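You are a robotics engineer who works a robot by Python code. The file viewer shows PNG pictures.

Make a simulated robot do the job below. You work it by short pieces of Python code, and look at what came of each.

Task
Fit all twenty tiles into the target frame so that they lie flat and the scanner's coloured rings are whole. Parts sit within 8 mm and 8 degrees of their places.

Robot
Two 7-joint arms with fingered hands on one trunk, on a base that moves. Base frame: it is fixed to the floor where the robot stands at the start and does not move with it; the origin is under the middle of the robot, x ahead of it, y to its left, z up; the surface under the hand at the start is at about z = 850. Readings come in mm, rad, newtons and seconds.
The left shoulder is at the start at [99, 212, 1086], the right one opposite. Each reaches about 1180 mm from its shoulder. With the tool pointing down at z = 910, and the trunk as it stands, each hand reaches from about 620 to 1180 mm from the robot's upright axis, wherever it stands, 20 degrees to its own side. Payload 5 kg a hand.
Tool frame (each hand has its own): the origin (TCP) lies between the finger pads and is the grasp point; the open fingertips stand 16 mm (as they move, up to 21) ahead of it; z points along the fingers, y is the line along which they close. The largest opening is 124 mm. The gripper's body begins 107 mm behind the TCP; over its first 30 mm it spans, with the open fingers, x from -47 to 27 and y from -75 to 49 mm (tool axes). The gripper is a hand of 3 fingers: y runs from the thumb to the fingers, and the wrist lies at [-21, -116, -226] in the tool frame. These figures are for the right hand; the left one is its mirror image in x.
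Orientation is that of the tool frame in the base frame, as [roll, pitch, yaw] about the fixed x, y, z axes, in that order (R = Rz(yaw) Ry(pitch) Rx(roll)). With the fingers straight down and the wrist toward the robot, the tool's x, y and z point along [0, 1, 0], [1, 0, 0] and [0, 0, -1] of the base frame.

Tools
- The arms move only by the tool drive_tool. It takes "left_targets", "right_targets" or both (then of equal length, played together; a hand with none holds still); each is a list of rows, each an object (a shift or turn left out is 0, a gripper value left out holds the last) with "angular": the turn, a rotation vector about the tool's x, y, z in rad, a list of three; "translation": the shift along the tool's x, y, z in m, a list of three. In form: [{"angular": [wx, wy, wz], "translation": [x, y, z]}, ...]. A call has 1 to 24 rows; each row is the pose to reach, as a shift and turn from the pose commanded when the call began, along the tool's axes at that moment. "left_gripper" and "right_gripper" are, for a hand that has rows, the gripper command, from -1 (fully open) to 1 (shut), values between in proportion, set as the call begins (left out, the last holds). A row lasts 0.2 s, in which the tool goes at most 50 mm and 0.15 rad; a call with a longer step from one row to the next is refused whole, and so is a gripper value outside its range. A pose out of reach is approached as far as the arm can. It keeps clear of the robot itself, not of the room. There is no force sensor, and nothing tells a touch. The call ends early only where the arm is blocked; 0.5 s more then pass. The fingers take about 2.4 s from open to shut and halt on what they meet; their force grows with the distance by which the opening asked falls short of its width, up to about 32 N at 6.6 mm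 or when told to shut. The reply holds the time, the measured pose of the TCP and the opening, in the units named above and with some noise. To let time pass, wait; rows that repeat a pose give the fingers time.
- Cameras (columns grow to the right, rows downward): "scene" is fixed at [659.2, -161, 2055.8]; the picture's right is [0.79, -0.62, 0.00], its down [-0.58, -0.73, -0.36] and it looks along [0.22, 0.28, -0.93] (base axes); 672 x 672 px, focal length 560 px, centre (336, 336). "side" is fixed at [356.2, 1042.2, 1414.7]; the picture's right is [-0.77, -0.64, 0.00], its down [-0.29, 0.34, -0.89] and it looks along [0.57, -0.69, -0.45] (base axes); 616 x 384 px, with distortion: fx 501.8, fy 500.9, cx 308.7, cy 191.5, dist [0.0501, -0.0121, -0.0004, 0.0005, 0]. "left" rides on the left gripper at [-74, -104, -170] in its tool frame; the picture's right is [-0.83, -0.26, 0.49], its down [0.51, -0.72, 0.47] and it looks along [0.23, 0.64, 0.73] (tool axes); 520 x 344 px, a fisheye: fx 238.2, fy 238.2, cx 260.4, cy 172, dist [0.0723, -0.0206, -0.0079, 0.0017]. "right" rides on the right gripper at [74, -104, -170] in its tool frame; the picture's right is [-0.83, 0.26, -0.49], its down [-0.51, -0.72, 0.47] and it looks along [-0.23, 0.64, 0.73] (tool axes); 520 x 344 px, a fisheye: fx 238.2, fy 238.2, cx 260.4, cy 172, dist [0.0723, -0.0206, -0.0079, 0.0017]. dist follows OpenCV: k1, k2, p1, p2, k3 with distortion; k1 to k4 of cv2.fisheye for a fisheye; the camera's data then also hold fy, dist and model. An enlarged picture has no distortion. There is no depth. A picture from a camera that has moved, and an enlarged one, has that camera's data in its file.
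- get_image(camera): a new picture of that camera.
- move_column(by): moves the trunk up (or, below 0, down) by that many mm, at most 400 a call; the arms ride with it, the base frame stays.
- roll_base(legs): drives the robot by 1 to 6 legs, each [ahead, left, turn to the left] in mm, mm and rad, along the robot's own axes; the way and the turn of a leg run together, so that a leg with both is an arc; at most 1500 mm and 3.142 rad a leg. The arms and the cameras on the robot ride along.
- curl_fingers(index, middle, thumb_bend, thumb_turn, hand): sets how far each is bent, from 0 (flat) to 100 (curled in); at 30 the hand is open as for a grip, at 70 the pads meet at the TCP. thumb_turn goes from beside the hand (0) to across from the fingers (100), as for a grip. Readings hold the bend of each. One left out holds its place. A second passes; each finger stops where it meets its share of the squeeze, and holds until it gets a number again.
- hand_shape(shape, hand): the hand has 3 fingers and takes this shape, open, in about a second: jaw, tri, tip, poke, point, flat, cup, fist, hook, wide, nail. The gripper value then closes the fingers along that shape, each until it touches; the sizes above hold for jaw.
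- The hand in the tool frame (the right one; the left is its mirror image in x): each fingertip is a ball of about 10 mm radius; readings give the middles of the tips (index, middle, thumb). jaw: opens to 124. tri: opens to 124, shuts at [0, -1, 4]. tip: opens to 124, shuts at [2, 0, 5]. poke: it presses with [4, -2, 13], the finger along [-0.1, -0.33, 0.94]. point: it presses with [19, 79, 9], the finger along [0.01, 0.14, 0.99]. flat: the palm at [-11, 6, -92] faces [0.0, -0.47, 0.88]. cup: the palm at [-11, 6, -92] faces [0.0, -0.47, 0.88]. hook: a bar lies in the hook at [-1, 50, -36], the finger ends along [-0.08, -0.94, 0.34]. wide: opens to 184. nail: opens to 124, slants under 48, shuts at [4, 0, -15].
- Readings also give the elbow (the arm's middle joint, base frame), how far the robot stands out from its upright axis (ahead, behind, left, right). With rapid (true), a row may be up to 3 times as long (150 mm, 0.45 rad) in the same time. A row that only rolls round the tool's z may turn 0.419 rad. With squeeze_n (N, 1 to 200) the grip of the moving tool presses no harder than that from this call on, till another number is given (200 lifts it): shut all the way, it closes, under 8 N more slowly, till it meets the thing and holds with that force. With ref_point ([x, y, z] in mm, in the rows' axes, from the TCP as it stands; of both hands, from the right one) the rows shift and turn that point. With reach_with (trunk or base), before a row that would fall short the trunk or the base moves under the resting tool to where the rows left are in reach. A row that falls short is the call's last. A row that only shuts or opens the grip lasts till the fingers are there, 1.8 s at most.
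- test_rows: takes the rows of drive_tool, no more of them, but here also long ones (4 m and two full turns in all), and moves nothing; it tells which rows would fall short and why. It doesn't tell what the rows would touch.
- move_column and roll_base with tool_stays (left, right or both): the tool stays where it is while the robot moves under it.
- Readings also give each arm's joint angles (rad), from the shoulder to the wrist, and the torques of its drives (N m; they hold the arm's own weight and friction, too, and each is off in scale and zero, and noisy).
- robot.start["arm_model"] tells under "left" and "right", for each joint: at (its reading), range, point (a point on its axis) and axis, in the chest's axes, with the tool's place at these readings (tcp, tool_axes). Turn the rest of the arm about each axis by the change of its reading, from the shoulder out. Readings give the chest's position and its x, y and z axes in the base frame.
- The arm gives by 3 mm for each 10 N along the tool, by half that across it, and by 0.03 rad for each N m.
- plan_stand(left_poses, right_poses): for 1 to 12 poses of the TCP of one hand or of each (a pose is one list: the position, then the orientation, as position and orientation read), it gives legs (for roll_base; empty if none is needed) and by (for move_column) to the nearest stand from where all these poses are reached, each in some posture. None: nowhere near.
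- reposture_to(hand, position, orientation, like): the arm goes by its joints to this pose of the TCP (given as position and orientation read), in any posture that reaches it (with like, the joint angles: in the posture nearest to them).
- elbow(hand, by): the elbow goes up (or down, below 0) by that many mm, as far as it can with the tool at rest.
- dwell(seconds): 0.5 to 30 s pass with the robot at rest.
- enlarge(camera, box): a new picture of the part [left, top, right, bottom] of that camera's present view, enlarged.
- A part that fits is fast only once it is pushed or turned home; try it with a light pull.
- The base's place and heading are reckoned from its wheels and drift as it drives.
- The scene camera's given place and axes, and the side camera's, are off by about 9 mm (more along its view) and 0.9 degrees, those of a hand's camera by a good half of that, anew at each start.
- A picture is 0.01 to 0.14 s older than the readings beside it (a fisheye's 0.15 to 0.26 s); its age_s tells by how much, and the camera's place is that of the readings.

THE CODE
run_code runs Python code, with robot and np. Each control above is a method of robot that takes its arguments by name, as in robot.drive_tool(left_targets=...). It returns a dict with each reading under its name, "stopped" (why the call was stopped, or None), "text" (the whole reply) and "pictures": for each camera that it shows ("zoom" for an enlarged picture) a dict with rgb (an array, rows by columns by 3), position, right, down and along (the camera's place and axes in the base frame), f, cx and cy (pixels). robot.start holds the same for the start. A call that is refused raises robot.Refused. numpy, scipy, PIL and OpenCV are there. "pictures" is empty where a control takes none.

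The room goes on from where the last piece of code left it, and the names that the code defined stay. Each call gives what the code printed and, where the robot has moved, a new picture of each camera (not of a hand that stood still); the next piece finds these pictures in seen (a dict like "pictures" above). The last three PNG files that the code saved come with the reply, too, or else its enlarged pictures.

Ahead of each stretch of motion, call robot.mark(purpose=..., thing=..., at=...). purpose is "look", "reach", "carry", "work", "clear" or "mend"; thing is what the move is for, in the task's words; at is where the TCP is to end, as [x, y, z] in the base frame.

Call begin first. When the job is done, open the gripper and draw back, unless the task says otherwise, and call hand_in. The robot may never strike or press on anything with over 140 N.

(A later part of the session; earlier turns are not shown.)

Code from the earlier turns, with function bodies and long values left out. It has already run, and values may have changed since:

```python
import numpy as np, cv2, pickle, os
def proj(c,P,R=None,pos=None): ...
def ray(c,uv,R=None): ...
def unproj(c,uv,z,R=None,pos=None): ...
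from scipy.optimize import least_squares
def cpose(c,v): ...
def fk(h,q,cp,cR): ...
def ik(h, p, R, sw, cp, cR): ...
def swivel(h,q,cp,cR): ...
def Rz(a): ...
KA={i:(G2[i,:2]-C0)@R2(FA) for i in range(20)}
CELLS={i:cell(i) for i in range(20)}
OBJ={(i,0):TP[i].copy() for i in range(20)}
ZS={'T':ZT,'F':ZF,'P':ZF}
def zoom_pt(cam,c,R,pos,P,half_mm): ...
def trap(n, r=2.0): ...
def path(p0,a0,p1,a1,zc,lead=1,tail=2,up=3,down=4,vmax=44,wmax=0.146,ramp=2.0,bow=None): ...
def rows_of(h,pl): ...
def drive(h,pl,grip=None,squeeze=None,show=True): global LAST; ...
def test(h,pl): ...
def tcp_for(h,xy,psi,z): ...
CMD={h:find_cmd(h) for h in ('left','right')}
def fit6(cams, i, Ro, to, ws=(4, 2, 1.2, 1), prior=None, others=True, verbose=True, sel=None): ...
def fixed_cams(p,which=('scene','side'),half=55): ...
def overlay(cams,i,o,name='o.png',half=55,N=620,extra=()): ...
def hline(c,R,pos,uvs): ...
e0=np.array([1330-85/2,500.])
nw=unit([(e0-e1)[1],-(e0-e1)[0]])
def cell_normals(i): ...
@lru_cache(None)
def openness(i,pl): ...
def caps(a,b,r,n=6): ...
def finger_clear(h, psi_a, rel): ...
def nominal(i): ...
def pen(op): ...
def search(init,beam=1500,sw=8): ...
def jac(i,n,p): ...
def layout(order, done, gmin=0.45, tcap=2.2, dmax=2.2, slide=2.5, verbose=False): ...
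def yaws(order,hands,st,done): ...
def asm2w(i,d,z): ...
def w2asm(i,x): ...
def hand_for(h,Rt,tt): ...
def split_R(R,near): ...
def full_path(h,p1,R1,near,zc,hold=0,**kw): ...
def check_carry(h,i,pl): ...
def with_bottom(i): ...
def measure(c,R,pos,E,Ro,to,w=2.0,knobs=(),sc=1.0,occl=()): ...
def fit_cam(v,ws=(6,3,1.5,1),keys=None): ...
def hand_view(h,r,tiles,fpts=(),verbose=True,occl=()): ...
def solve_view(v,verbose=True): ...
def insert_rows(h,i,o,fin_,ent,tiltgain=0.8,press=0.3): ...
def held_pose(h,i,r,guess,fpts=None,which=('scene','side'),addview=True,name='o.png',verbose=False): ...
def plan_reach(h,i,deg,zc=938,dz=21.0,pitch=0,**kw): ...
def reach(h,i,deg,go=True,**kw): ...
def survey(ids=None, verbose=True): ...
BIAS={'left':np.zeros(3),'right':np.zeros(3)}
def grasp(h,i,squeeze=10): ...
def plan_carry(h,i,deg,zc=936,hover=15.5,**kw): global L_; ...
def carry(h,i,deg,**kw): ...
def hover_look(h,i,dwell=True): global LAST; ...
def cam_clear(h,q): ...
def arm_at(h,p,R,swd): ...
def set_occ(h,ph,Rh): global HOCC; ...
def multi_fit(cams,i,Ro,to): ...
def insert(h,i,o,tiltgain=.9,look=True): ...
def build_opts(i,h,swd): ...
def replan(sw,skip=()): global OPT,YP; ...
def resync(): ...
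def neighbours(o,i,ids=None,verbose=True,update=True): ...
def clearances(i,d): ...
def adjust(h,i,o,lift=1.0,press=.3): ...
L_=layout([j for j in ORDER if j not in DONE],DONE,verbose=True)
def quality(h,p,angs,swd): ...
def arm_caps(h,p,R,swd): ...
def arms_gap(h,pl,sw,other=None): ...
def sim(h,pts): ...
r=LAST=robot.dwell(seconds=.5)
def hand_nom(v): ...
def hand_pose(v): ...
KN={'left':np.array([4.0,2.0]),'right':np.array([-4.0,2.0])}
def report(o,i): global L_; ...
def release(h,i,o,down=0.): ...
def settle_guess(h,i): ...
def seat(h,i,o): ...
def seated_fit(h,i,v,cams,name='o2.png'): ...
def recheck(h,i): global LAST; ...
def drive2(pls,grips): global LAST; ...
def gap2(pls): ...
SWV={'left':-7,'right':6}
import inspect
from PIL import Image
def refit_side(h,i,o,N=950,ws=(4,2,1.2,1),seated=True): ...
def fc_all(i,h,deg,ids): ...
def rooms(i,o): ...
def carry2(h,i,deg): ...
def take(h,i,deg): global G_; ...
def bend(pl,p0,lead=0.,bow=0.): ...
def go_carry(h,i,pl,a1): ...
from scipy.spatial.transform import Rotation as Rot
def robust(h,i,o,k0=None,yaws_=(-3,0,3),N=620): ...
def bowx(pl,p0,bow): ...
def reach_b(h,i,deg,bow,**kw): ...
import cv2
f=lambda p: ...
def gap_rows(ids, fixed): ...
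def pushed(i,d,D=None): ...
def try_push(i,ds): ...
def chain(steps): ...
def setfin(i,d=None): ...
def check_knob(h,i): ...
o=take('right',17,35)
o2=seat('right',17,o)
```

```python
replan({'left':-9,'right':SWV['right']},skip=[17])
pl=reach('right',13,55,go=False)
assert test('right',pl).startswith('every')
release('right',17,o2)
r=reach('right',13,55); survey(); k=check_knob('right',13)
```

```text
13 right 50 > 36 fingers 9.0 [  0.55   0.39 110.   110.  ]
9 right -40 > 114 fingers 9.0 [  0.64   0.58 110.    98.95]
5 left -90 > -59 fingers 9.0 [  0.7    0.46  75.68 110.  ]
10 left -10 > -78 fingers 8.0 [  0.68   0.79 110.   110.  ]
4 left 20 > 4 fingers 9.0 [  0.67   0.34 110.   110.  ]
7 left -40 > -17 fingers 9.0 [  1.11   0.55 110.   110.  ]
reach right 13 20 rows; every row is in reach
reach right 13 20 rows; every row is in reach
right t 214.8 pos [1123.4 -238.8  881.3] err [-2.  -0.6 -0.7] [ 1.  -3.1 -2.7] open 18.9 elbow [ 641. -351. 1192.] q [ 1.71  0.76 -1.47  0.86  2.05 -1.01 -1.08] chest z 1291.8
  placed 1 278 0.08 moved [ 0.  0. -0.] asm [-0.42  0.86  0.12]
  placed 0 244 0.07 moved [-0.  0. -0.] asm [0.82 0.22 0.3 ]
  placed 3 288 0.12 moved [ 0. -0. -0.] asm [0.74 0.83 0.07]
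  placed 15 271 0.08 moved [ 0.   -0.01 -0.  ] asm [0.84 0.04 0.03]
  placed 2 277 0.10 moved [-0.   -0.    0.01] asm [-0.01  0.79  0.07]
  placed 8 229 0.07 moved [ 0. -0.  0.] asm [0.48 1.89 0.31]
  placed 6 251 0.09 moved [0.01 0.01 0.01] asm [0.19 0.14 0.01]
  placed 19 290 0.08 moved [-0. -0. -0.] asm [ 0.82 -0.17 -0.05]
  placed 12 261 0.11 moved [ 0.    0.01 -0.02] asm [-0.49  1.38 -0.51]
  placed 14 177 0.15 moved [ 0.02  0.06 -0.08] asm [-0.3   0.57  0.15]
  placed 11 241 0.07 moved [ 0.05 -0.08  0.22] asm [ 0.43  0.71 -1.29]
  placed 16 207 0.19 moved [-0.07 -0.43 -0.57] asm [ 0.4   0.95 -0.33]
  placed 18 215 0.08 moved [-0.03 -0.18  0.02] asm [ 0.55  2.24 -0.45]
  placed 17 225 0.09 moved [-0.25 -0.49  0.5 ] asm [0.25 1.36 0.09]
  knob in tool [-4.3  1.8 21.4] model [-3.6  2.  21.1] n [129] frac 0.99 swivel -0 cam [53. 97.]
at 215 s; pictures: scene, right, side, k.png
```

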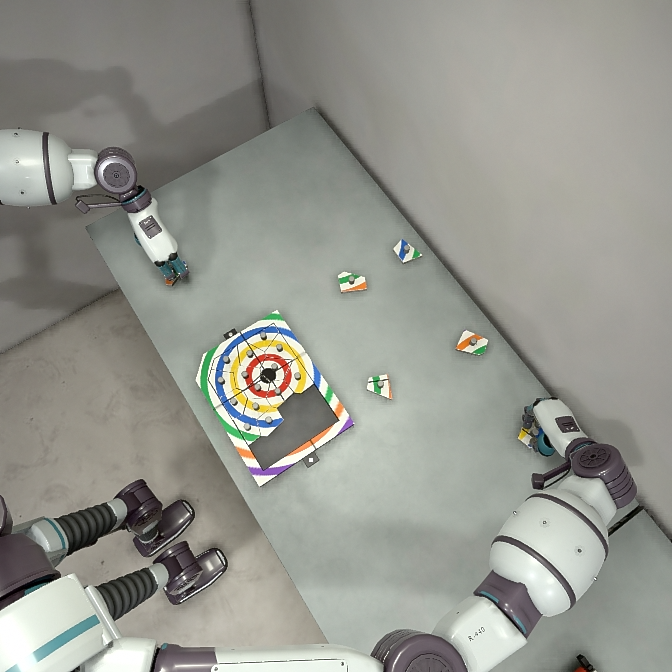

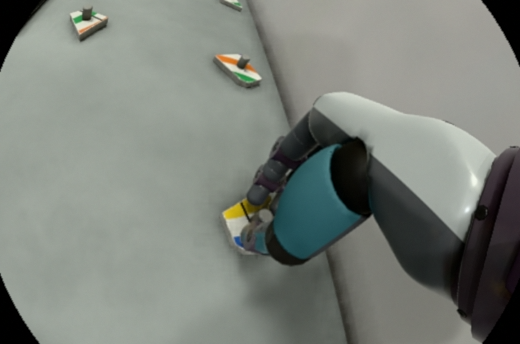

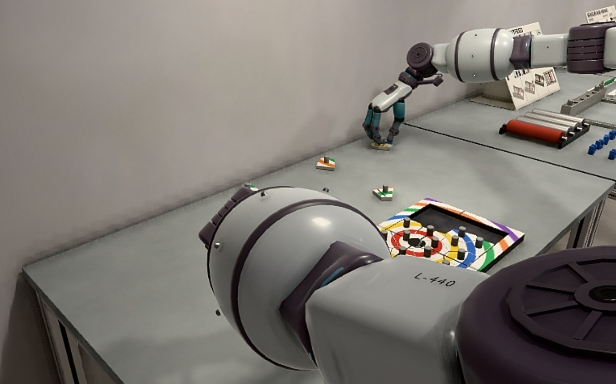

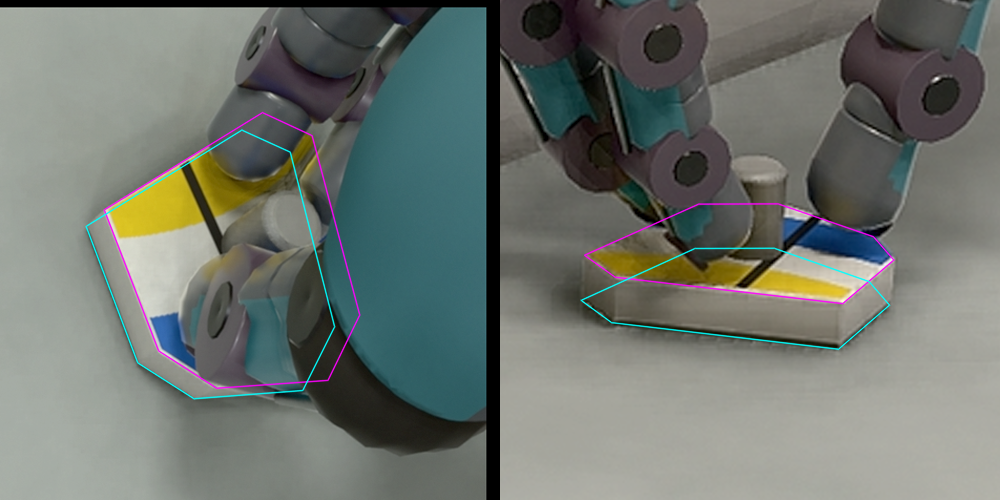

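```python
o=take('right',13,41)
```

```text
tips [[7.5, 8.5, 5.8], [-14.6, 11.2, 5.6], [0.6, -13.1, 2.8]] opening 3.8
  in hand [-4.4  0.9 19.8] tilt [ 1.3 -0.8] turned -2.5 shift [ 0.6 -0.9  0.9] n [130] frac 0.99
13:2.0 9:1.4 5:1.3 10:1.5 4:1.4 7:1.2
carry right 13 16 rows to 42 deg; clear 19.8; every row is in reach final [ 0.09  0.64 -0.05] entry [ 1.2  -1.86]
  arms, wall (338, 53)
right t 220.4 pos [757.5 123.9 903.2] err [0.7 0.5 0.2] [ 0.4  0.7 -0.6] open 0.0 elbow [ 587. -406. 1186.] q [ 1.68  0.91 -1.67  2.32  0.69 -0.96  0.91] chest z 1291.9
  swivel -0 cam [-79.  78.]
BA rms 0.142 Z {'T': np.float64(861.8), 'F': np.float64(867.76), 'P': np.float64(867.76)} sdZ 0.92 sc 0.9975 F [762.36 217.99] -4.85 [0.26 0.25]
Traceback (most recent call last):
  File "code141", line 1, in <module>
    o=take('right',13,41)
  File "code120", line 9, in take
    return carry2(h,i,deg)
  File "code120", line 5, in carry2
    o=hover_look(h,i); report(o,i); return o
TypeError: 'NoneType' object is not subscriptable
at 221 s; pictures: scene, right, side, g.png
```

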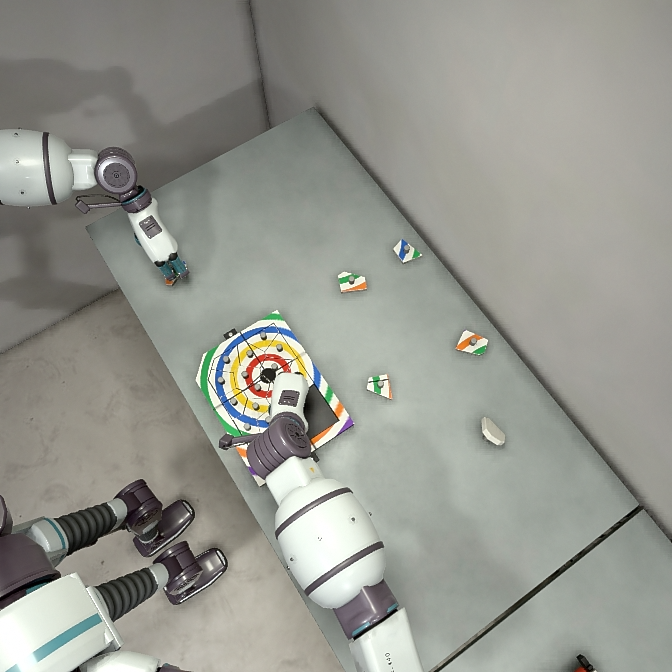

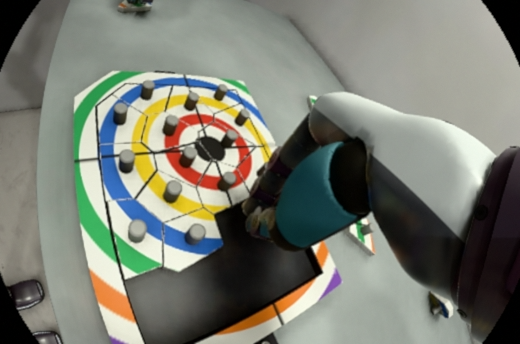

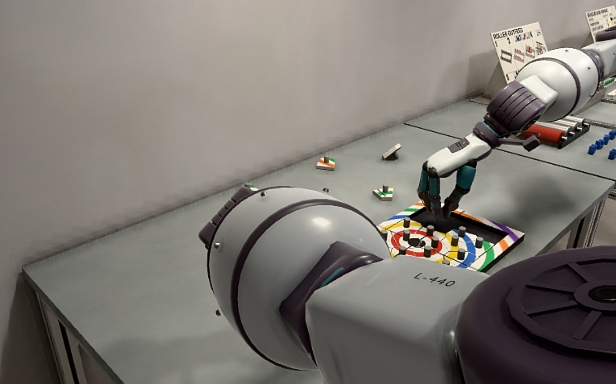

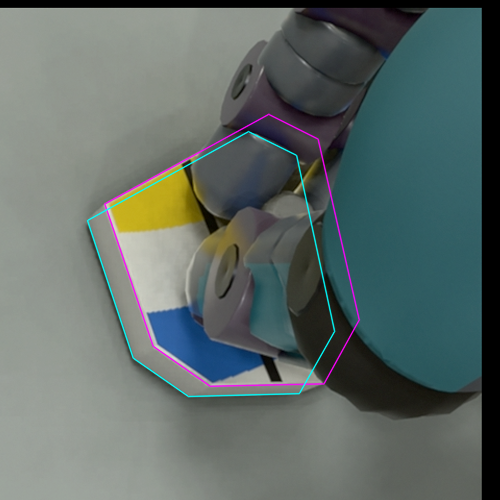

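```python
a=robot.enlarge(camera='scene',box=[462,402,522,462])['pictures']['zoom']
b=robot.enlarge(camera='side',box=[367,127,417,177])['pictures']['zoom']
c=robot.enlarge(camera='right',box=[415,280,465,330])['pictures']['zoom']
ims=[Image.fromarray(np.array(x['rgb']).astype(np.uint8)).resize((640,640),Image.LANCZOS) for x in (a,b,c)]
M=Image.new('RGB',(1920,640)); [M.paste(x,(640*k,0)) for k,x in enumerate(ims)]; M.save('m.png')
print(np.round(CELLS[13],1), KA[13]); print(LAST['text'])
```

```text
[[ 20.3  29.1]
 [-28.4  19.2]
 [-29.5 -11.4]
 [-20.8 -22.9]
 [  4.7 -31.9]
 [ 20.2 -22.9]
 [ 31.   19.9]] [  6.17260092 -93.76714523]
clock: 220.9
left_position: [735.6, 572.5, 883.8]
left_orientation: [3.141, -0.002, -0.004]
left_opening: 18.8
left_shape: jaw
left_bend: [65.0, 64.0, 64.0, 100.0]
left_fingertips: [[-8.3, 17.9, 4.9], [15.2, 19.4, 5.6], [0.5, -20.6, 2.7]]
left_joint angles: [1.464, 1.454, -1.405, 1.901, 2.07, -1.052, -1.382]
left_joint torques: [19.93, 17.5, 15.92, 4.3, 1.52, 0.15, -0.17]
left_elbow: [366.4, 846.7, 1245.1]
right_position: [757.5, 123.9, 903.1]
right_orientation: [3.099, -0.006, 2.299]
right_opening: 0.0
right_shape: jaw
right_bend: [70.0, 71.0, 70.0, 100.0]
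right_fingertips: [[8.0, 5.9, 4.3], [-14.9, 3.5, 3.5], [-1.2, -7.0, 3.4]]
right_joint angles: [1.677, 0.913, -1.672, 2.32, 0.688, -0.96, 0.904]
right_joint torques: [31.28, -3.26, 18.13, 7.23, -1.11, 1.72, 0.23]
right_elbow: [586.6, -405.6, 1185.5]
trunk travel left (down, up): [-475.0, 89.0]
robot x, y, heading: [220.9, 164.0, -0.004]
stands out: [595.0, 260.0, 760.0, 648.0]
chest position: [264.2, 164.8, 1291.8]
chest axes: [[0.9205, -0.002, -0.3908], [0.0021, 1.0, 0.0], [0.3908, -0.0008, 0.9205]]
at 221 s; pictures: m.png
```

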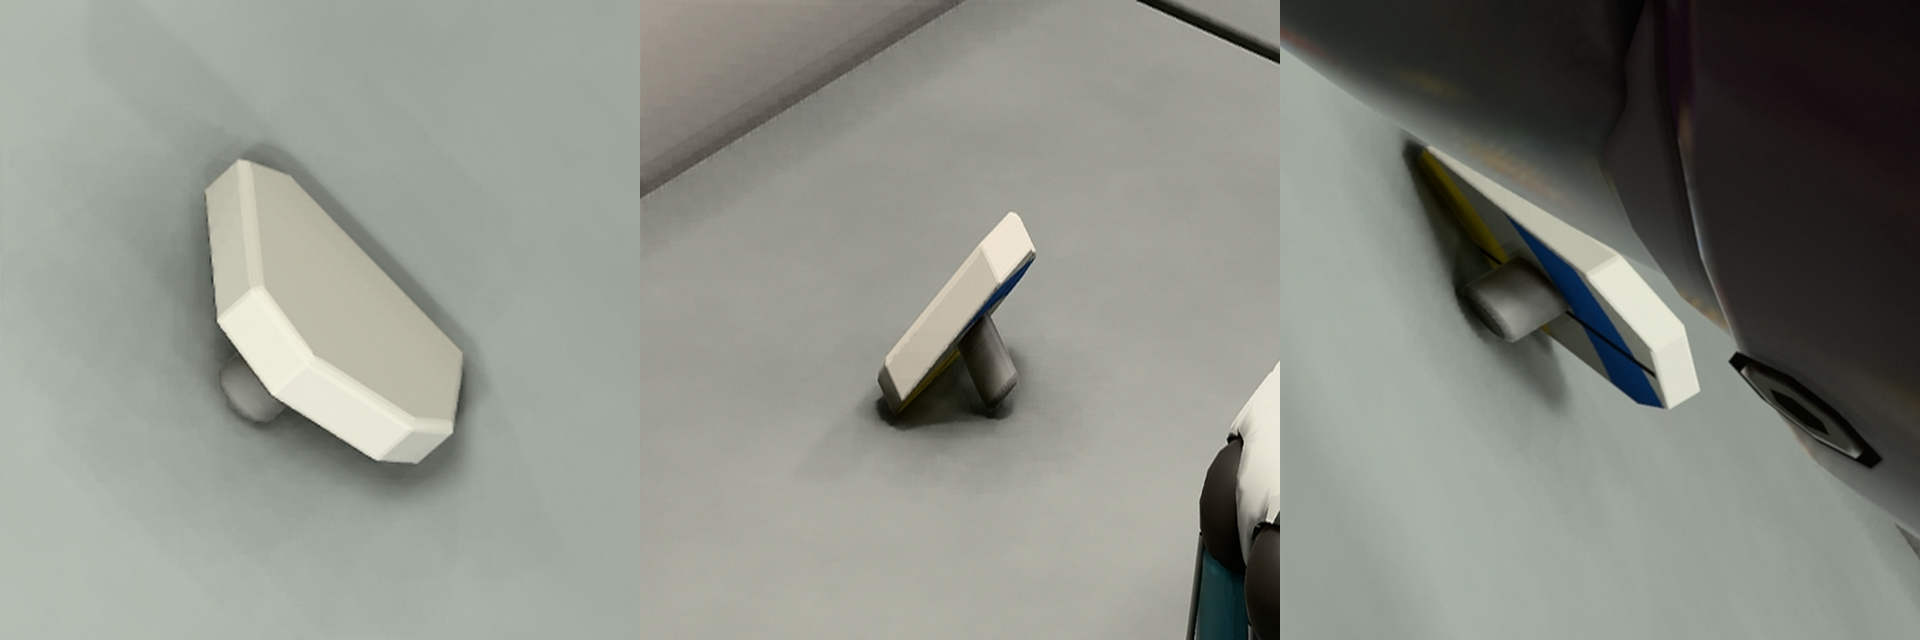

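```python
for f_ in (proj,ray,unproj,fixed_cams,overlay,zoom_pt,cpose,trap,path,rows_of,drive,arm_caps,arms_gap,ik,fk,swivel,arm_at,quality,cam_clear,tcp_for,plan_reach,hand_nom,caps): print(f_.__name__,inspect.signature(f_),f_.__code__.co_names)
print(KN,BIAS)
cams=fixed_cams(np.array([1070,-175,872.]))
print([ (c[0]['rgb'].shape,c[0]['f'],c[0]['cx'],c[0]['cy']) for c in cams])
M=np.concatenate([cv2.resize(np.array(c[0]['rgb']).astype(np.uint8)[:min(c[0]['rgb'].shape[:2]),:min(c[0]['rgb'].shape[:2])],(900,900)) for c in cams],1); Image.fromarray(M).save('m.png')
```

```text
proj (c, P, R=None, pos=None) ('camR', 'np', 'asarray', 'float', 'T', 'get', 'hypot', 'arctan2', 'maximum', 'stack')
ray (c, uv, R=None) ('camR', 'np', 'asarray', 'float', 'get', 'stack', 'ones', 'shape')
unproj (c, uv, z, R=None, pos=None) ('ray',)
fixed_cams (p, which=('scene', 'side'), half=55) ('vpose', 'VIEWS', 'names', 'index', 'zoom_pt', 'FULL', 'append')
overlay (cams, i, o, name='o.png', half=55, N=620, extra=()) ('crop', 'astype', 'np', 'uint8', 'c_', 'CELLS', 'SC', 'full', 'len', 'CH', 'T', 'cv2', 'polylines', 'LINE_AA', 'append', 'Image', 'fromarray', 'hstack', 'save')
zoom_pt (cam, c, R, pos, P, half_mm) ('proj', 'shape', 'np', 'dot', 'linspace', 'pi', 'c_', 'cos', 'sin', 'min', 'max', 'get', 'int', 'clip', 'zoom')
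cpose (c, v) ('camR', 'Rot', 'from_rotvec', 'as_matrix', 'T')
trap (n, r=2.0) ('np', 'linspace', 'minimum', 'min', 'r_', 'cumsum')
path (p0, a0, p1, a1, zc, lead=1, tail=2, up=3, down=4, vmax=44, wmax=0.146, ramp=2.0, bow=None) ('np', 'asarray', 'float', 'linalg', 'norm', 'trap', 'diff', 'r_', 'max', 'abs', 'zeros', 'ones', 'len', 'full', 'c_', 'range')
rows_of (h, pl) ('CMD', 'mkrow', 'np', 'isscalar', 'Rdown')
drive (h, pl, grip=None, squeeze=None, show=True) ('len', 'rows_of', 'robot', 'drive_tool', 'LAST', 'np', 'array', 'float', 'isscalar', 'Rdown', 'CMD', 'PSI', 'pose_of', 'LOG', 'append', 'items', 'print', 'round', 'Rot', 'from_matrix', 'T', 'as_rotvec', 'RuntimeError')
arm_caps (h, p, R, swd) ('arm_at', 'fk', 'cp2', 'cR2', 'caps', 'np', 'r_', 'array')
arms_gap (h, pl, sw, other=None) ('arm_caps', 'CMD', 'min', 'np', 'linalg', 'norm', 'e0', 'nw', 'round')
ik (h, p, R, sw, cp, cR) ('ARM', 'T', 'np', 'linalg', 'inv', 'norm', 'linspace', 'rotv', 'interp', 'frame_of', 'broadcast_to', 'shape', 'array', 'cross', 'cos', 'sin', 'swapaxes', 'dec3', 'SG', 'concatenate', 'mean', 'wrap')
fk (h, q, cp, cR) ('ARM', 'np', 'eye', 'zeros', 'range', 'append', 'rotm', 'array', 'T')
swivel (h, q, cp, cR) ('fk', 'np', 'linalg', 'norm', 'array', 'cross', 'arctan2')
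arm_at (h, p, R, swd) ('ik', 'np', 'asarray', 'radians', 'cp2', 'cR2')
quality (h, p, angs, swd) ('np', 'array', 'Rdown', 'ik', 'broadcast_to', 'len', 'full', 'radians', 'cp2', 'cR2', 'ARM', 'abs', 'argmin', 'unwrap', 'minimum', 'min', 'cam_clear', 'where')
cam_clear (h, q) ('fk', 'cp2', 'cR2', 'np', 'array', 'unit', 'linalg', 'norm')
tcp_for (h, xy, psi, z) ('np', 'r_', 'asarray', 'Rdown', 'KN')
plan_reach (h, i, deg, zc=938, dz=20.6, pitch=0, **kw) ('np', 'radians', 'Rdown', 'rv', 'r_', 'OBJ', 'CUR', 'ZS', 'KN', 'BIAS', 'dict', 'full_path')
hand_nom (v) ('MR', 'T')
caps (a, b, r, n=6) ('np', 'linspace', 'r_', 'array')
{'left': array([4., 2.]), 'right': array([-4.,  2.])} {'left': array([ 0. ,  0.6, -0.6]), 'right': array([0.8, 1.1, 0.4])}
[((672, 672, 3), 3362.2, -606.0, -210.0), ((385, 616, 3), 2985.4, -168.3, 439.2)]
at 221 s; pictures: m.png
```

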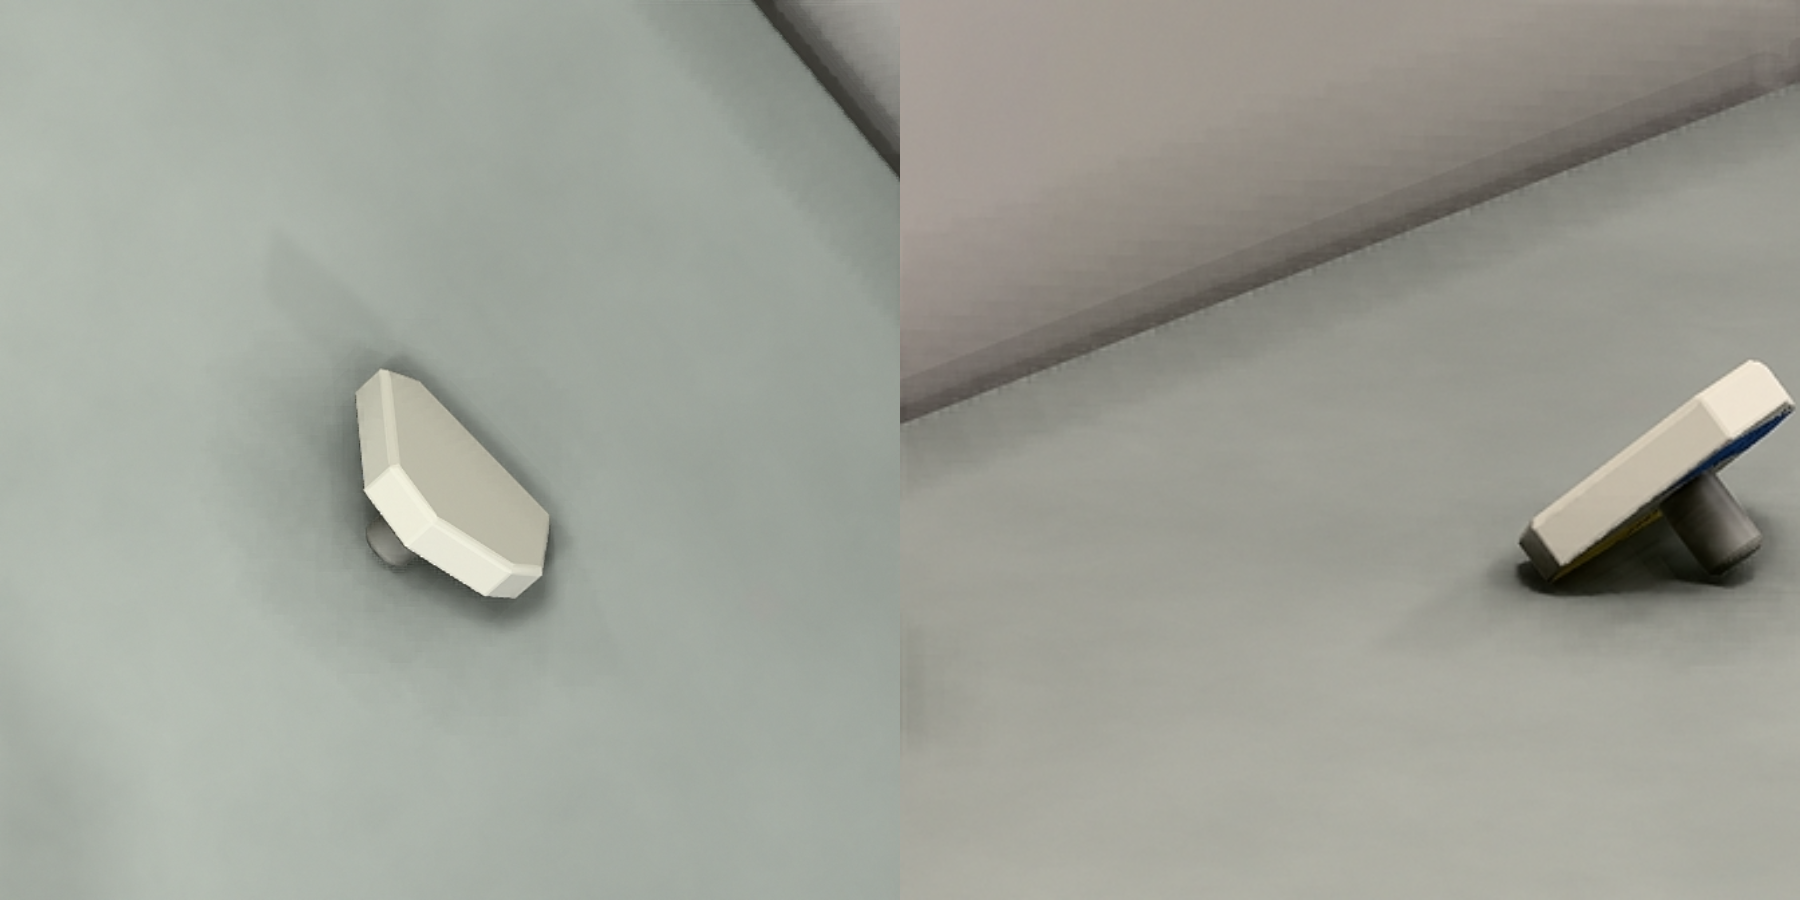

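```python
V=np.c_[CELLS[13],np.zeros(7)]
obs=[(0,6,(356,394)),(0,5,(365,489)),(0,4,(405,545)),(0,3,(485,596)),(0,2,(514,598)),(1,6,(1563-900,567)),(1,5,(1731-900,439)),(1,4,(1795-900,405))]
sc=[672/900,385/900]
def pose13(x): return Rot.from_rotvec(x[:3]).as_matrix(),x[3:]
def resid(x):
    R,t=pose13(x); out=[]
    for k,j,uv in obs: out+=list(proj(cams[k][0],(R@V[j]+t)[None],cams[k][1],cams[k][2])[0]-np.array(uv)*sc[k])
    out+=[(R@V[j]+t)[2]-(ZS['T']-12) for j in (0,1)]
    return np.array(out)
best=None
for s in range(20):
    x0=np.r_[Rot.random(random_state=s).as_rotvec(),1060,-175,868]; r_=least_squares(resid,x0)
    if best is None or r_.cost<best.cost: best=r_
R13,t13=pose13(best.x); print(best.fun.round(1)); print(R13.round(3),t13.round(1)); print((V@R13.T+t13).round(1))
def draw3(cams,R,t,i,name,balls=(),N=900,half=60):
    ims=[]
    for z,Rc,pc in cams:
        c0=proj(z,t[None],Rc,pc)[0]; s=z['f']/np.linalg.norm(t-pc)*half; A=np.array([[N/2/s,0,N/2-c0[0]*N/2/s],[0,N/2/s,N/2-c0[1]*N/2/s]])
        im=cv2.warpAffine(np.array(z['rgb']).astype(np.uint8),A,(N,N),flags=cv2.INTER_CUBIC); im=(255*(im/255)**.75).astype(np.uint8)
        P=lambda X:(proj(z,X,Rc,pc)@A[:,:2].T+A[:,2]).round().astype(np.int32)
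        for zz,col in ((0,(255,0,255)),(-12,(0,255,255))): cv2.polylines(im,[P(np.c_[CELLS[i],np.full(len(CELLS[i]),zz)]@R.T+t)],True,col,1,cv2.LINE_AA)
        a=np.linspace(0,6.3,30); cv2.polylines(im,[P(np.c_[7*np.cos(a),7*np.sin(a),np.full(30,18)]@R.T+t)],True,(255,128,0),1,cv2.LINE_AA)
        for b in balls: cv2.circle(im,tuple(int(v) for v in P(np.array(b)[None])[0]),int(10*N/2/half),(0,255,0),1,cv2.LINE_AA)
        ims.append(im)
    Image.fromarray(np.hstack(ims)).save(name)
draw3(cams,R13,t13,13,'m.png')
print('wall',e0,nw,(t13[:2]-e0[:2])@nw[:2])
```

```text
[-0.5 -0.9 -1.2  0.9 -0.5  0.9 -0.3  0.7  1.   0.8 -0.8  0.1 -0.1  0.
 -2.8 -2.  -0.6 -0.3]
[[-0.176  0.652 -0.738]
 [ 0.974  0.223 -0.035]
 [ 0.141 -0.725 -0.674]] [1058.5 -182.1  867.5]
[[1073.9 -155.9  849.2]
 [1076.  -205.5  849.5]
 [1056.3 -213.4  871.6]
 [1047.3 -207.5  881.1]
 [1036.9 -184.6  891.3]
 [1040.1 -167.5  886.9]
 [1066.  -147.5  857.4]]
wall [1287.5  500. ] [ 0.99630109 -0.08593097] -169.50546756073373
at 221 s; pictures: m.png
```

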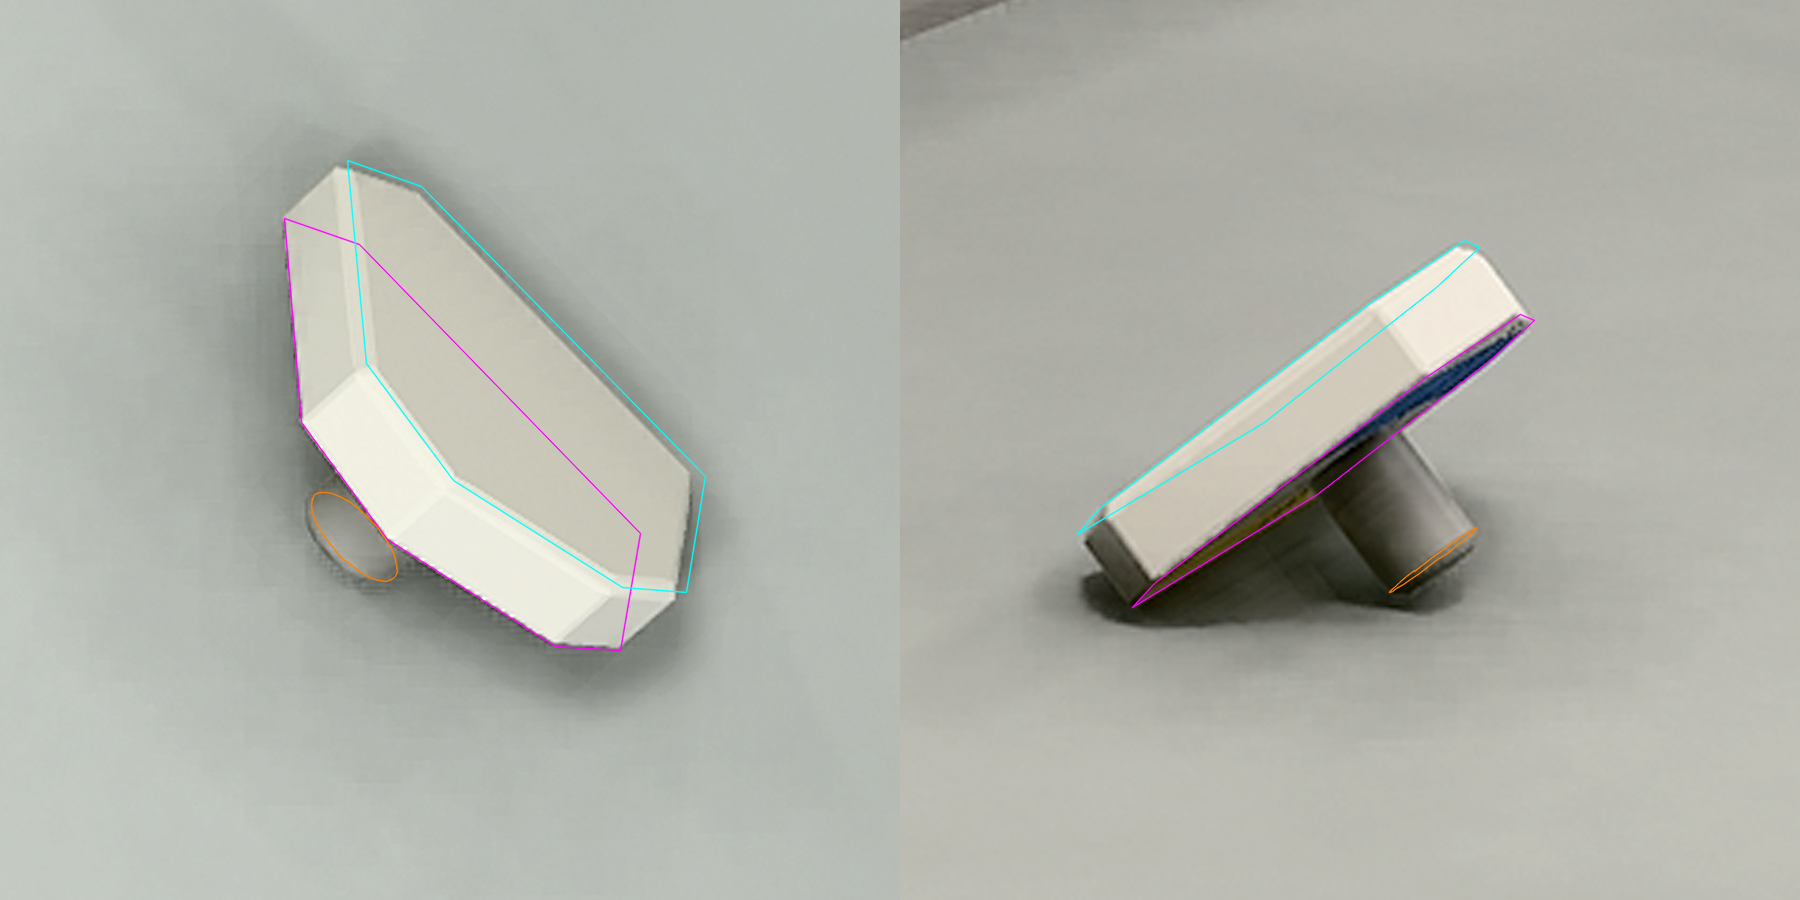

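```python
h='right'; ZT=ZS['T']-12
print({j:OBJ[j,0][:2].round() for j in (9,5,10,4,7)})
print([np.round(j['range'],2).tolist() for j in robot.start['arm_model']['right']['joints']] if 'joints' in robot.start['arm_model']['right'] else robot.start['arm_model']['right'])
def edge_grip(th=-5,dl=5,zt=10.):
    L=np.array([-29.3,-5,-4.5]); c=np.array([np.cos(np.radians(th)),np.sin(np.radians(th)),0]); Rr=L+53.1*c; Rr[2]=-5.25
    n=np.array([0,0,1.]); Rg=np.c_[n,c,np.cross(n,c)]            # tool axes in tile frame
    Rg=Rg@Rot.from_rotvec([0,0,-np.radians(3.2)]).as_matrix()@Rot.from_rotvec([0,np.radians(-dl),0]).as_matrix()
    mid=(L+Rr)/2; pg=mid-Rg@np.array([-1.9,1.0,zt])
    return Rg,pg,L,Rr
Rg,pg,L,Rr=edge_grip()
print('contacts in tool',((L-pg)@Rg).round(1),((Rr-pg)@Rg).round(1),'knob axis in tool',(np.array([0,0,1.])@Rg).round(2))
RG=R13@Rg; PG=t13+R13@pg; print(RG.round(2),PG.round(1))
for nm,pt in (('cam',[74,-104,-170]),('wrist',[-21,-116,-226]),('thumb',[0,-45,9]),('index',[9,44,10])): print(nm,(PG+RG@pt-[0,0,ZT]).round())
for sw in (-10,0,10,20,30):
    print(sw,np.round(arm_at(h,PG,RG,sw),2))
print(arm_caps(h,CMD[h][0],CMD[h][1],0).round()[::3])
```

```text
{9: array([1171.,   -7.]), 5: array([739., 571.]), 10: array([943.,  47.]), 4: array([1208.,  265.]), 7: array([1053.,  283.])}
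{'at': [1.98514, 0.57404, -0.65642, 1.84185, 0.92677, -2.0101, 0.78453], 'range': [[-1.15192, 2.96706], [-0.40143, 2.56563], [-2.56563, 2.56563], [0.03491, 2.51327], [-2.86234, 2.86234], [-2.00713, 2.00713], [-3.00197, 3.00197]], 'point': [[20.0, -128.0, 0.0], [20.0, -211.7, 0.0], [130.3, -289.7, 48.5], [387.1, -453.1, 192.6], [382.4, -376.7, 316.6], [316.1, -184.8, 537.8], [368.7, -184.8, 521.9]], 'axis': [[0.0, -1.0, 0.0], [0.4026, 0.0, -0.9154], [0.7686, -0.5431, 0.3381], [-0.6395, -0.6652, 0.3854], [-0.2208, 0.6392, 0.7367], [0.2049, -0.7081, 0.6758], [0.957, -0.0001, -0.2902]], 'slides': [False, False, False, False, False, False, False], 'tcp': [542.5, -163.4, 424.0], 'tool_axes': [[0.0003, 1.0, 0.0005], [0.8077, -0.0005, 0.5896], [0.5896, 0.0002, -0.8077]]}
contacts in tool [ -0.1 -25.5   9.8] [-3.7 27.5 10.2] knob axis in tool [ 0.99  0.06 -0.09]
[[-0.67 -0.27  0.69]
 [-0.06  0.95  0.31]
 [-0.74  0.17 -0.65]] [1049.9 -190.6  880.6]
cam [ 911. -347.   68.]
wrist [ 938. -370.  173.]
thumb [1068. -230.   17.]
index [1039. -146.   25.]
Traceback (most recent call last):
  File "code145", line 15, in <module>
    print(sw,np.round(arm_at(h,PG,RG,sw),2))
             ~~~~~~~~^^^^^^^^^^^^^^^^^^^^^^
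ValueError: setting an array element with a sequence. The requested array has an inhomogeneous shape after 1 dimensions. The detected shape was (3,) + inhomogeneous part.
at 221 s; pictures: none, as the robot has not moved
```

```python
RNG=np.array(robot.start['arm_model']['right']['range'])
print(arm_at(h,PG,RG,0))
def qs(p,R,sw):
    q=np.array(arm_at(h,p,R,sw)[0]).reshape(-1,7)[0]; return q,np.minimum(q-RNG[:,0],RNG[:,1]-q)
for sw in (-10,0,10,20,30):
    q,m=qs(PG,RG,sw); print(sw,q.round(2),m.min().round(2),np.round(cam_clear(h,q)))
```

```text
(array([ 1.40886831,  1.03337892, -1.27820832,  1.29911254,  2.57713013,
       -0.83542619, -2.50233001]), array([ 519.60999551, -440.90465427, 1146.18825763]), np.True_)
-10 [ 1.24  0.99 -0.99  1.3   2.37 -0.9  -2.39] 0.49 [  6. 111.]
0 [ 1.41  1.03 -1.28  1.3   2.58 -0.84 -2.5 ] 0.29 [ -7. 111.]
10 [ 1.61  1.05 -1.59  1.3   2.81 -0.79 -2.64] 0.06 [-19. 109.]
20 [ 1.8   1.03 -1.9   1.3   3.05 -0.76 -2.79] -0.19 [-30. 107.]
30 [ 1.97  0.98 -2.19  1.3  -2.98 -0.77 -2.95] -0.12 [-41. 103.]
at 221 s; pictures: none, as the robot has not moved
```

```python
def hand_spheres(W):
    y=W/2+10; S=[]
    def cap(a,b,r,n=4): [S.append(np.r_[np.array(a)+(np.array(b)-a)*u,r]) for u in np.linspace(0,1,n)]
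    for x in (9,-16):
        S.append(np.r_[x,y,10,10.]); cap([x*1.1,y+8,-8],[x*1.2,y+22,-40],13); cap([x*1.2,y+22,-40],[x*1.2,35,-95],17)
    S.append(np.r_[0,-y-1,9,11.]); cap([0,-y-8,-10],[0,-y-22,-45],14); cap([0,-y-22,-45],[-8,-45,-105],22)
    for x in (-47,27):
        for yy in (-75,49):
            for z in (-107,-137): S.append(np.r_[x,yy,z,2.])
    S.append(np.r_[74,-104,-170,28.]); S.append(np.r_[-21,-116,-226,62.]); cap([-10,-30,-150],[-21,-100,-210],50)
    return np.array(S)
def clear_table(p,R,W,sw=0):
    S=hand_spheres(W); P=p+S[:,:3]@R.T; c=P[:,2]-S[:,3]-ZT; k=c.argmin()
    q,el,ok=arm_at(h,p,R,sw); wr=p+R@[-21,-116,-226]; fa=min((wr+(el-wr)*u)[2]-r-ZT for u,r in ((.25,60),(.4,82),(.55,82),(1,70)))
    return round(c[k],1),S[k,:3].round().tolist(),round(fa),round(float(min(-(P[:,:2]-e0)@nw-S[:,3])))
TV=np.r_[V,V*.95+[0,0,-12],V+[0,0,-10.5],[[0,0,20]]]
def end_pose(xy,phi,inc,roll,gap=1.0):
    # tile face up, the raised end (toward the hand) lifted by inc, finger side lifted by roll; hand heading phi
    a=Rg[:,2].copy(); a[2]=0; a/=np.linalg.norm(a); c=np.cross([0,0,1.],a)
    Rt=Rot.from_rotvec(c*np.radians(inc)).as_matrix(); Rt=Rot.from_rotvec(Rt@a*np.radians(-roll)).as_matrix()@Rt
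    z=Rt@Rg[:,2]; Rt=Rz(np.radians(phi)-np.arctan2(z[1],z[0]))@Rt
    t=np.r_[xy,0.]; t[2]=ZT+gap-(TV@Rt.T)[:,2].min()
    return t+Rt@pg,Rt@Rg,Rt,t
print('start',clear_table(PG,RG,68))
for inc,roll in ((25,0),(25,5),(28,0),(28,5),(22,8),(32,0)):
    p,R,Rt,t=end_pose([930,-170],70,inc,roll,0); print(inc,roll,'tilt %.0f'%np.degrees(np.arccos(Rt[2,2])),'y',R[:,1].round(2),'z',R[:,2].round(2),clear_table(p,R,53),clear_table(p,R,78),'tip heights',[round((p+R@v)[2]-ZT-10,1) for v in ([-16,34,10],[-16,50,10],[0,-38,9],[0,-50,9])])
for phi in (30,50,70,90,110):
    p,R,Rt,t=end_pose([930,-170],phi,26,3); ang=np.degrees(Rot.from_matrix(RG.T@R).magnitude())
    print(phi,'turn %.0f'%ang,[(qs(p,R,sw)[0].round(1).tolist(),qs(p,R,sw)[1].min().round(2)) for sw in (0,)],'tile yaw %.0f'%np.degrees(np.arctan2(Rt[1,0],Rt[0,0])))
```

```text
start (np.float64(6.4), [0.0, -45.0, 9.0], 141, 144)
25 0 tilt 25 y [ 0.95 -0.32  0.05] z [ 0.3   0.81 -0.5 ] (np.float64(1.6), [-16.0, 36.0, 10.0], 94, 240) (np.float64(2.2), [-16.0, 49.0, 10.0], 94, 228) tip heights [np.float64(1.4), np.float64(2.2), np.float64(12.3), np.float64(11.7)]
25 5 tilt 25 y [ 0.95 -0.27  0.13] z [ 0.3   0.81 -0.5 ] (np.float64(3.0), [-16.0, 36.0, 10.0], 85, 241) (np.float64(4.5), [-16.0, 49.0, 10.0], 85, 228) tip heights [np.float64(2.6), np.float64(4.7), np.float64(7.7), np.float64(6.2)]
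28 0 tilt 28 y [ 0.95 -0.31  0.05] z [ 0.29  0.79 -0.54] (np.float64(3.5), [-16.0, 36.0, 10.0], 104, 240) (np.float64(4.0), [-16.0, 49.0, 10.0], 104, 228) tip heights [np.float64(3.3), np.float64(4.1), np.float64(13.9), np.float64(13.3)]
28 5 tilt 28 y [ 0.96 -0.26  0.12] z [ 0.29  0.79 -0.54] (np.float64(4.8), [-16.0, 36.0, 10.0], 96, 240) (np.float64(6.4), [-16.0, 49.0, 10.0], 96, 228) tip heights [np.float64(4.5), np.float64(6.5), np.float64(9.4), np.float64(7.9)]
22 8 tilt 23 y [ 0.95 -0.25  0.18] z [ 0.3   0.84 -0.45] (np.float64(2.7), [-16.0, 36.0, 10.0], 68, 240) (np.float64(0.7), [0.0, -50.0, 9.0], 68, 228) tip heights [np.float64(2.2), np.float64(5.1), np.float64(3.8), np.float64(1.7)]
32 0 tilt 32 y [ 0.95 -0.31  0.04] z [ 0.27  0.75 -0.6 ] (np.float64(5.9), [-16.0, 36.0, 10.0], 117, 239) (np.float64(6.5), [-16.0, 49.0, 10.0], 117, 227) tip heights [np.float64(5.8), np.float64(6.5), np.float64(15.9), np.float64(15.4)]
30 turn 158 [([0.8, 1.2, -1.0, 2.1, -0.3, -1.0, 2.8], np.float64(0.19))] tile yaw -54
50 turn 147 [([0.6, 1.2, -0.7, 2.0, -0.3, -0.4, 2.6], np.float64(0.39))] tile yaw -34
70 turn 136 [([0.6, 1.2, -0.7, 1.8, 2.1, -0.1, 0.2], np.float64(0.73))] tile yaw -14
90 turn 127 [([0.9, 1.2, -0.9, 1.5, 2.6, -0.6, -0.4], np.float64(0.25))] tile yaw 6
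110 turn 118 [([1.2, 1.1, -1.1, 1.2, 2.6, -1.0, -0.6], np.float64(0.21))] tile yaw 26
at 221 s; pictures: none, as the robot has not moved
```

```python
from scipy.spatial.transform import Slerp
from math import comb
def bez(P,u): n=len(P)-1; return sum(comb(n,k)*(u**k*(1-u)**(n-k))[:,None]*np.array(P[k],float) for k in range(n+1))
def smooth(x): x=np.clip(x,0,1); return x*x*(3-2*x)
def gpath(P,R0,R1,r0=0.,r1=1.,vmax=42,wmax=.135,acc=(3,3),ease=.35):
    u=np.linspace(0,1,801); X=bez(P,u); s=np.r_[0,np.cumsum(np.linalg.norm(np.diff(X,axis=0),axis=1))]; f=np.clip((s/s[-1]-r0)/(r1-r0),0,1); f=(1-ease)*f+ease*smooth(f)
    ang=Rot.from_matrix(R0.T@R1).magnitude(); c=np.r_[0,np.cumsum(np.maximum(np.diff(s)/vmax,np.diff(f)*ang/wmax))]
    for n in range(3,60):
        w=np.minimum(1,np.minimum((np.arange(n)+.7)/acc[0],(n-np.arange(n)-.3)/acc[1]))
        if w.sum()>=c[-1]: break
    cc=np.cumsum(w)/w.sum()*c[-1]; uu=np.interp(cc,c,u); ff=np.interp(cc,c,f); sl=Slerp([0,1],Rot.from_matrix([R0,R1]))
    return list(zip(bez(P,uu),sl(np.clip(ff,0,1)).as_matrix()))
B=np.array([1.,1.3,.4])
p0,R0=CMD[h]; a_=RG[:,2]; PGc=PG-B
plA=gpath([p0,p0+[0,0,70],p0+[60,-80,70],PGc-a_*130+[0,0,10],PGc-a_*70,PGc],R0,RG,r0=.03,r1=.85,acc=(2,4))
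print(len(plA),test(h,plA))
for p,R in plA: print(p.round(),clear_table(p+B,R,68),qs(p,R,0)[1].min().round(2),'to tile %.0f'%np.linalg.norm(p-PGc),'to 10 %.0f'%np.linalg.norm(p[:2]-OBJ[10,0][:2]))
```

```text
16 every row is in reach
[758. 122. 917.] (np.float64(45.4), [0.0, -45.0, 9.0], 230, 419) 0.18 to tile 429 to 10 200
[770. 104. 941.] (np.float64(68.5), [0.0, -45.0, 9.0], 247, 410) 0.17 to tile 411 to 10 182
[790.  73. 954.] (np.float64(79.6), [0.0, -45.0, 9.0], 254, 394) 0.19 to tile 377 to 10 155
[810.  40. 960.] (np.float64(83.8), [0.0, -45.0, 9.0], 253, 379) 0.22 to tile 342 to 10 133
[830.   9. 963.] (np.float64(85.0), [0.0, -45.0, 9.0], 250, 366) 0.26 to tile 309 to 10 120
[848. -20. 963.] (np.float64(84.9), [0.0, -45.0, 9.0], 244, 352) 0.32 to tile 277 to 10 116
[867. -48. 963.] (np.float64(83.9), [0.0, -45.0, 9.0], 237, 335) 0.38 to tile 246 to 10 122
[886. -76. 961.] (np.float64(82.2), [0.0, -45.0, 9.0], 229, 318) 0.46 to tile 215 to 10 136
[ 907. -105.  958.] (np.float64(79.6), [0.0, -45.0, 9.0], 220, 300) 0.55 to tile 184 to 10 156
[ 930. -134.  952.] (np.float64(75.3), [0.0, -45.0, 9.0], 210, 278) 0.66 to tile 151 to 10 182
[ 955. -163.  944.] (np.float64(68.4), [0.0, -45.0, 9.0], 198, 245) 0.48 to tile 117 to 10 210
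[ 983. -187.  931.] (np.float64(57.1), [0.0, -45.0, 9.0], 183, 211) 0.37 to tile 83 to 10 238
[1012. -200.  913.] (np.float64(39.0), [0.0, -45.0, 9.0], 167, 181) 0.32 to tile 50 to 10 256
[1032. -198.  896.] (np.float64(22.0), [0.0, -45.0, 9.0], 153, 161) 0.3 to tile 24 to 10 261
[1044. -194.  885.] (np.float64(10.9), [0.0, -45.0, 9.0], 144, 149) 0.29 to tile 7 to 10 261
[1049. -192.  880.] (np.float64(6.4), [0.0, -45.0, 9.0], 141, 144) 0.29 to tile 0 to 10 261
at 221 s; pictures: scene, side
```

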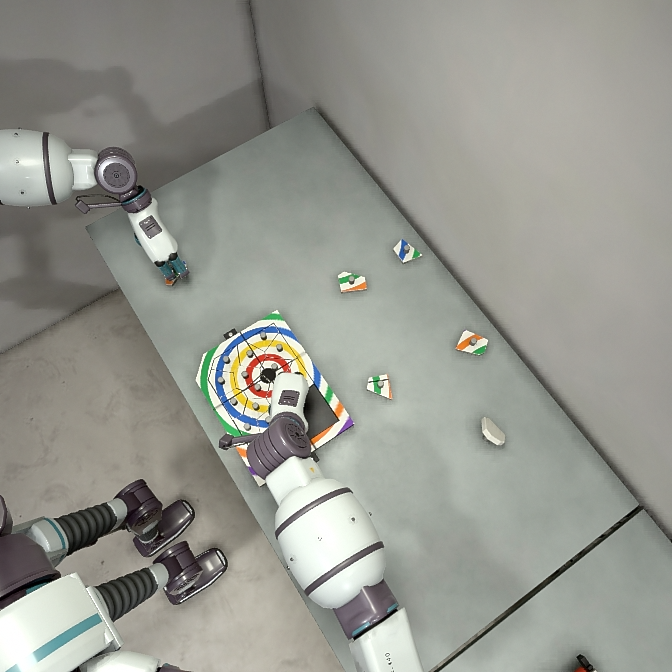

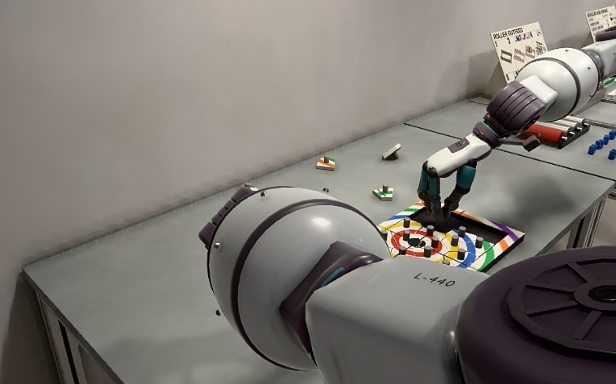

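```python
def flip_path(PGc,RG,xy=(985,-135),phi=100,inc=27,roll=4,gap=.5):
    p,R,Rt,t=end_pose(xy,phi,inc,roll,gap); pc=p-B
    return gpath([PGc,PGc+[0,0,60],pc+[0,0,70],pc],RG,R,r0=.08,r1=.86,vmax=20,wmax=.14,acc=(2.5,3.5),ease=.2),(p,R,Rt,t)
plF,E=flip_path(PGc,RG); print(len(plF))
for p,R in plF:
    Rt=R@Rg.T; t=p+B-Rt@pg; q,m=qs(p,R,0)
    print(p.round(),clear_table(p+B,R,53)[::2],'tile %.1f'%((TV@Rt.T+t)[:,2].min()-ZT),q.round(2),m.min().round(2),np.round(cam_clear(h,q)))
```

```text
20
[1049. -192.  885.] (np.float64(13.0), 145) tile 4.8 [ 1.41  1.04 -1.28  1.31  2.58 -0.84 -2.49] 0.29 [ -6. 111.]
[1048. -191.  894.] (np.float64(20.4), 152) tile 12.5 [ 1.43  1.05 -1.29  1.32  2.58 -0.84 -2.43] 0.29 [ -2. 111.]
[1046. -190.  902.] (np.float64(24.5), 159) tile 16.7 [ 1.45  1.05 -1.3   1.31  2.59 -0.84 -2.3 ] 0.27 [  7. 111.]
[1043. -188.  908.] (np.float64(28.0), 164) tile 20.5 [ 1.46  1.05 -1.3   1.31  2.6  -0.85 -2.16] 0.26 [ 15. 110.]
[1040. -186.  914.] (np.float64(31.1), 168) tile 24.0 [ 1.48  1.05 -1.31  1.3   2.61 -0.85 -2.03] 0.25 [ 22. 109.]
[1036. -184.  919.] (np.float64(33.9), 171) tile 27.3 [ 1.48  1.05 -1.31  1.3   2.62 -0.85 -1.9 ] 0.24 [ 28. 107.]
[1031. -181.  922.] (np.float64(36.2), 172) tile 30.4 [ 1.48  1.05 -1.31  1.3   2.63 -0.85 -1.77] 0.23 [ 33. 106.]
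[1027. -179.  925.] (np.float64(38.2), 172) tile 33.2 [ 1.48  1.05 -1.31  1.3   2.64 -0.85 -1.65] 0.23 [ 36. 105.]
[1022. -176.  927.] (np.float64(39.8), 171) tile 34.4 [ 1.48  1.05 -1.31  1.31  2.64 -0.84 -1.52] 0.22 [ 38. 104.]
[1016. -172.  928.] (np.float64(40.8), 168) tile 35.1 [ 1.47  1.06 -1.3   1.31  2.65 -0.84 -1.4 ] 0.21 [ 38. 104.]
[1011. -169.  928.] (np.float64(41.3), 164) tile 35.4 [ 1.45  1.06 -1.29  1.31  2.65 -0.83 -1.27] 0.21 [ 38. 104.]
[1006. -166.  926.] (np.float64(41.2), 159) tile 35.2 [ 1.43  1.06 -1.28  1.32  2.66 -0.82 -1.15] 0.21 [ 36. 105.]
[1001. -163.  924.] (np.float64(40.3), 152) tile 34.4 [ 1.41  1.06 -1.27  1.32  2.66 -0.81 -1.03] 0.2 [ 33. 106.]
[ 996. -161.  920.] (np.float64(38.8), 145) tile 33.0 [ 1.39  1.06 -1.25  1.32  2.66 -0.8  -0.91] 0.2 [ 29. 107.]
[ 992. -158.  914.] (np.float64(36.6), 136) tile 30.8 [ 1.36  1.06 -1.24  1.32  2.66 -0.79 -0.79] 0.2 [ 24. 108.]
[ 989. -156.  908.] (np.float64(33.7), 127) tile 28.0 [ 1.33  1.06 -1.22  1.32  2.66 -0.78 -0.68] 0.2 [ 19. 109.]
[ 987. -155.  901.] (np.float64(28.6), 116) tile 22.7 [ 1.3   1.05 -1.21  1.32  2.67 -0.77 -0.56] 0.2 [ 13. 110.]
[ 985. -154.  892.] (np.float64(17.4), 106) tile 13.5 [ 1.28  1.05 -1.19  1.31  2.67 -0.77 -0.52] 0.2 [ 11. 110.]
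[ 984. -153.  882.] (np.float64(8.2), 99) tile 4.3 [ 1.27  1.04 -1.19  1.3   2.67 -0.77 -0.54] 0.19 [ 11. 110.]
[ 984. -153.  879.] (np.float64(4.4), 96) tile 0.5 [ 1.26  1.04 -1.19  1.29  2.67 -0.77 -0.54] 0.19 [ 12. 110.]
at 221 s; pictures: none, as the robot has not moved
```

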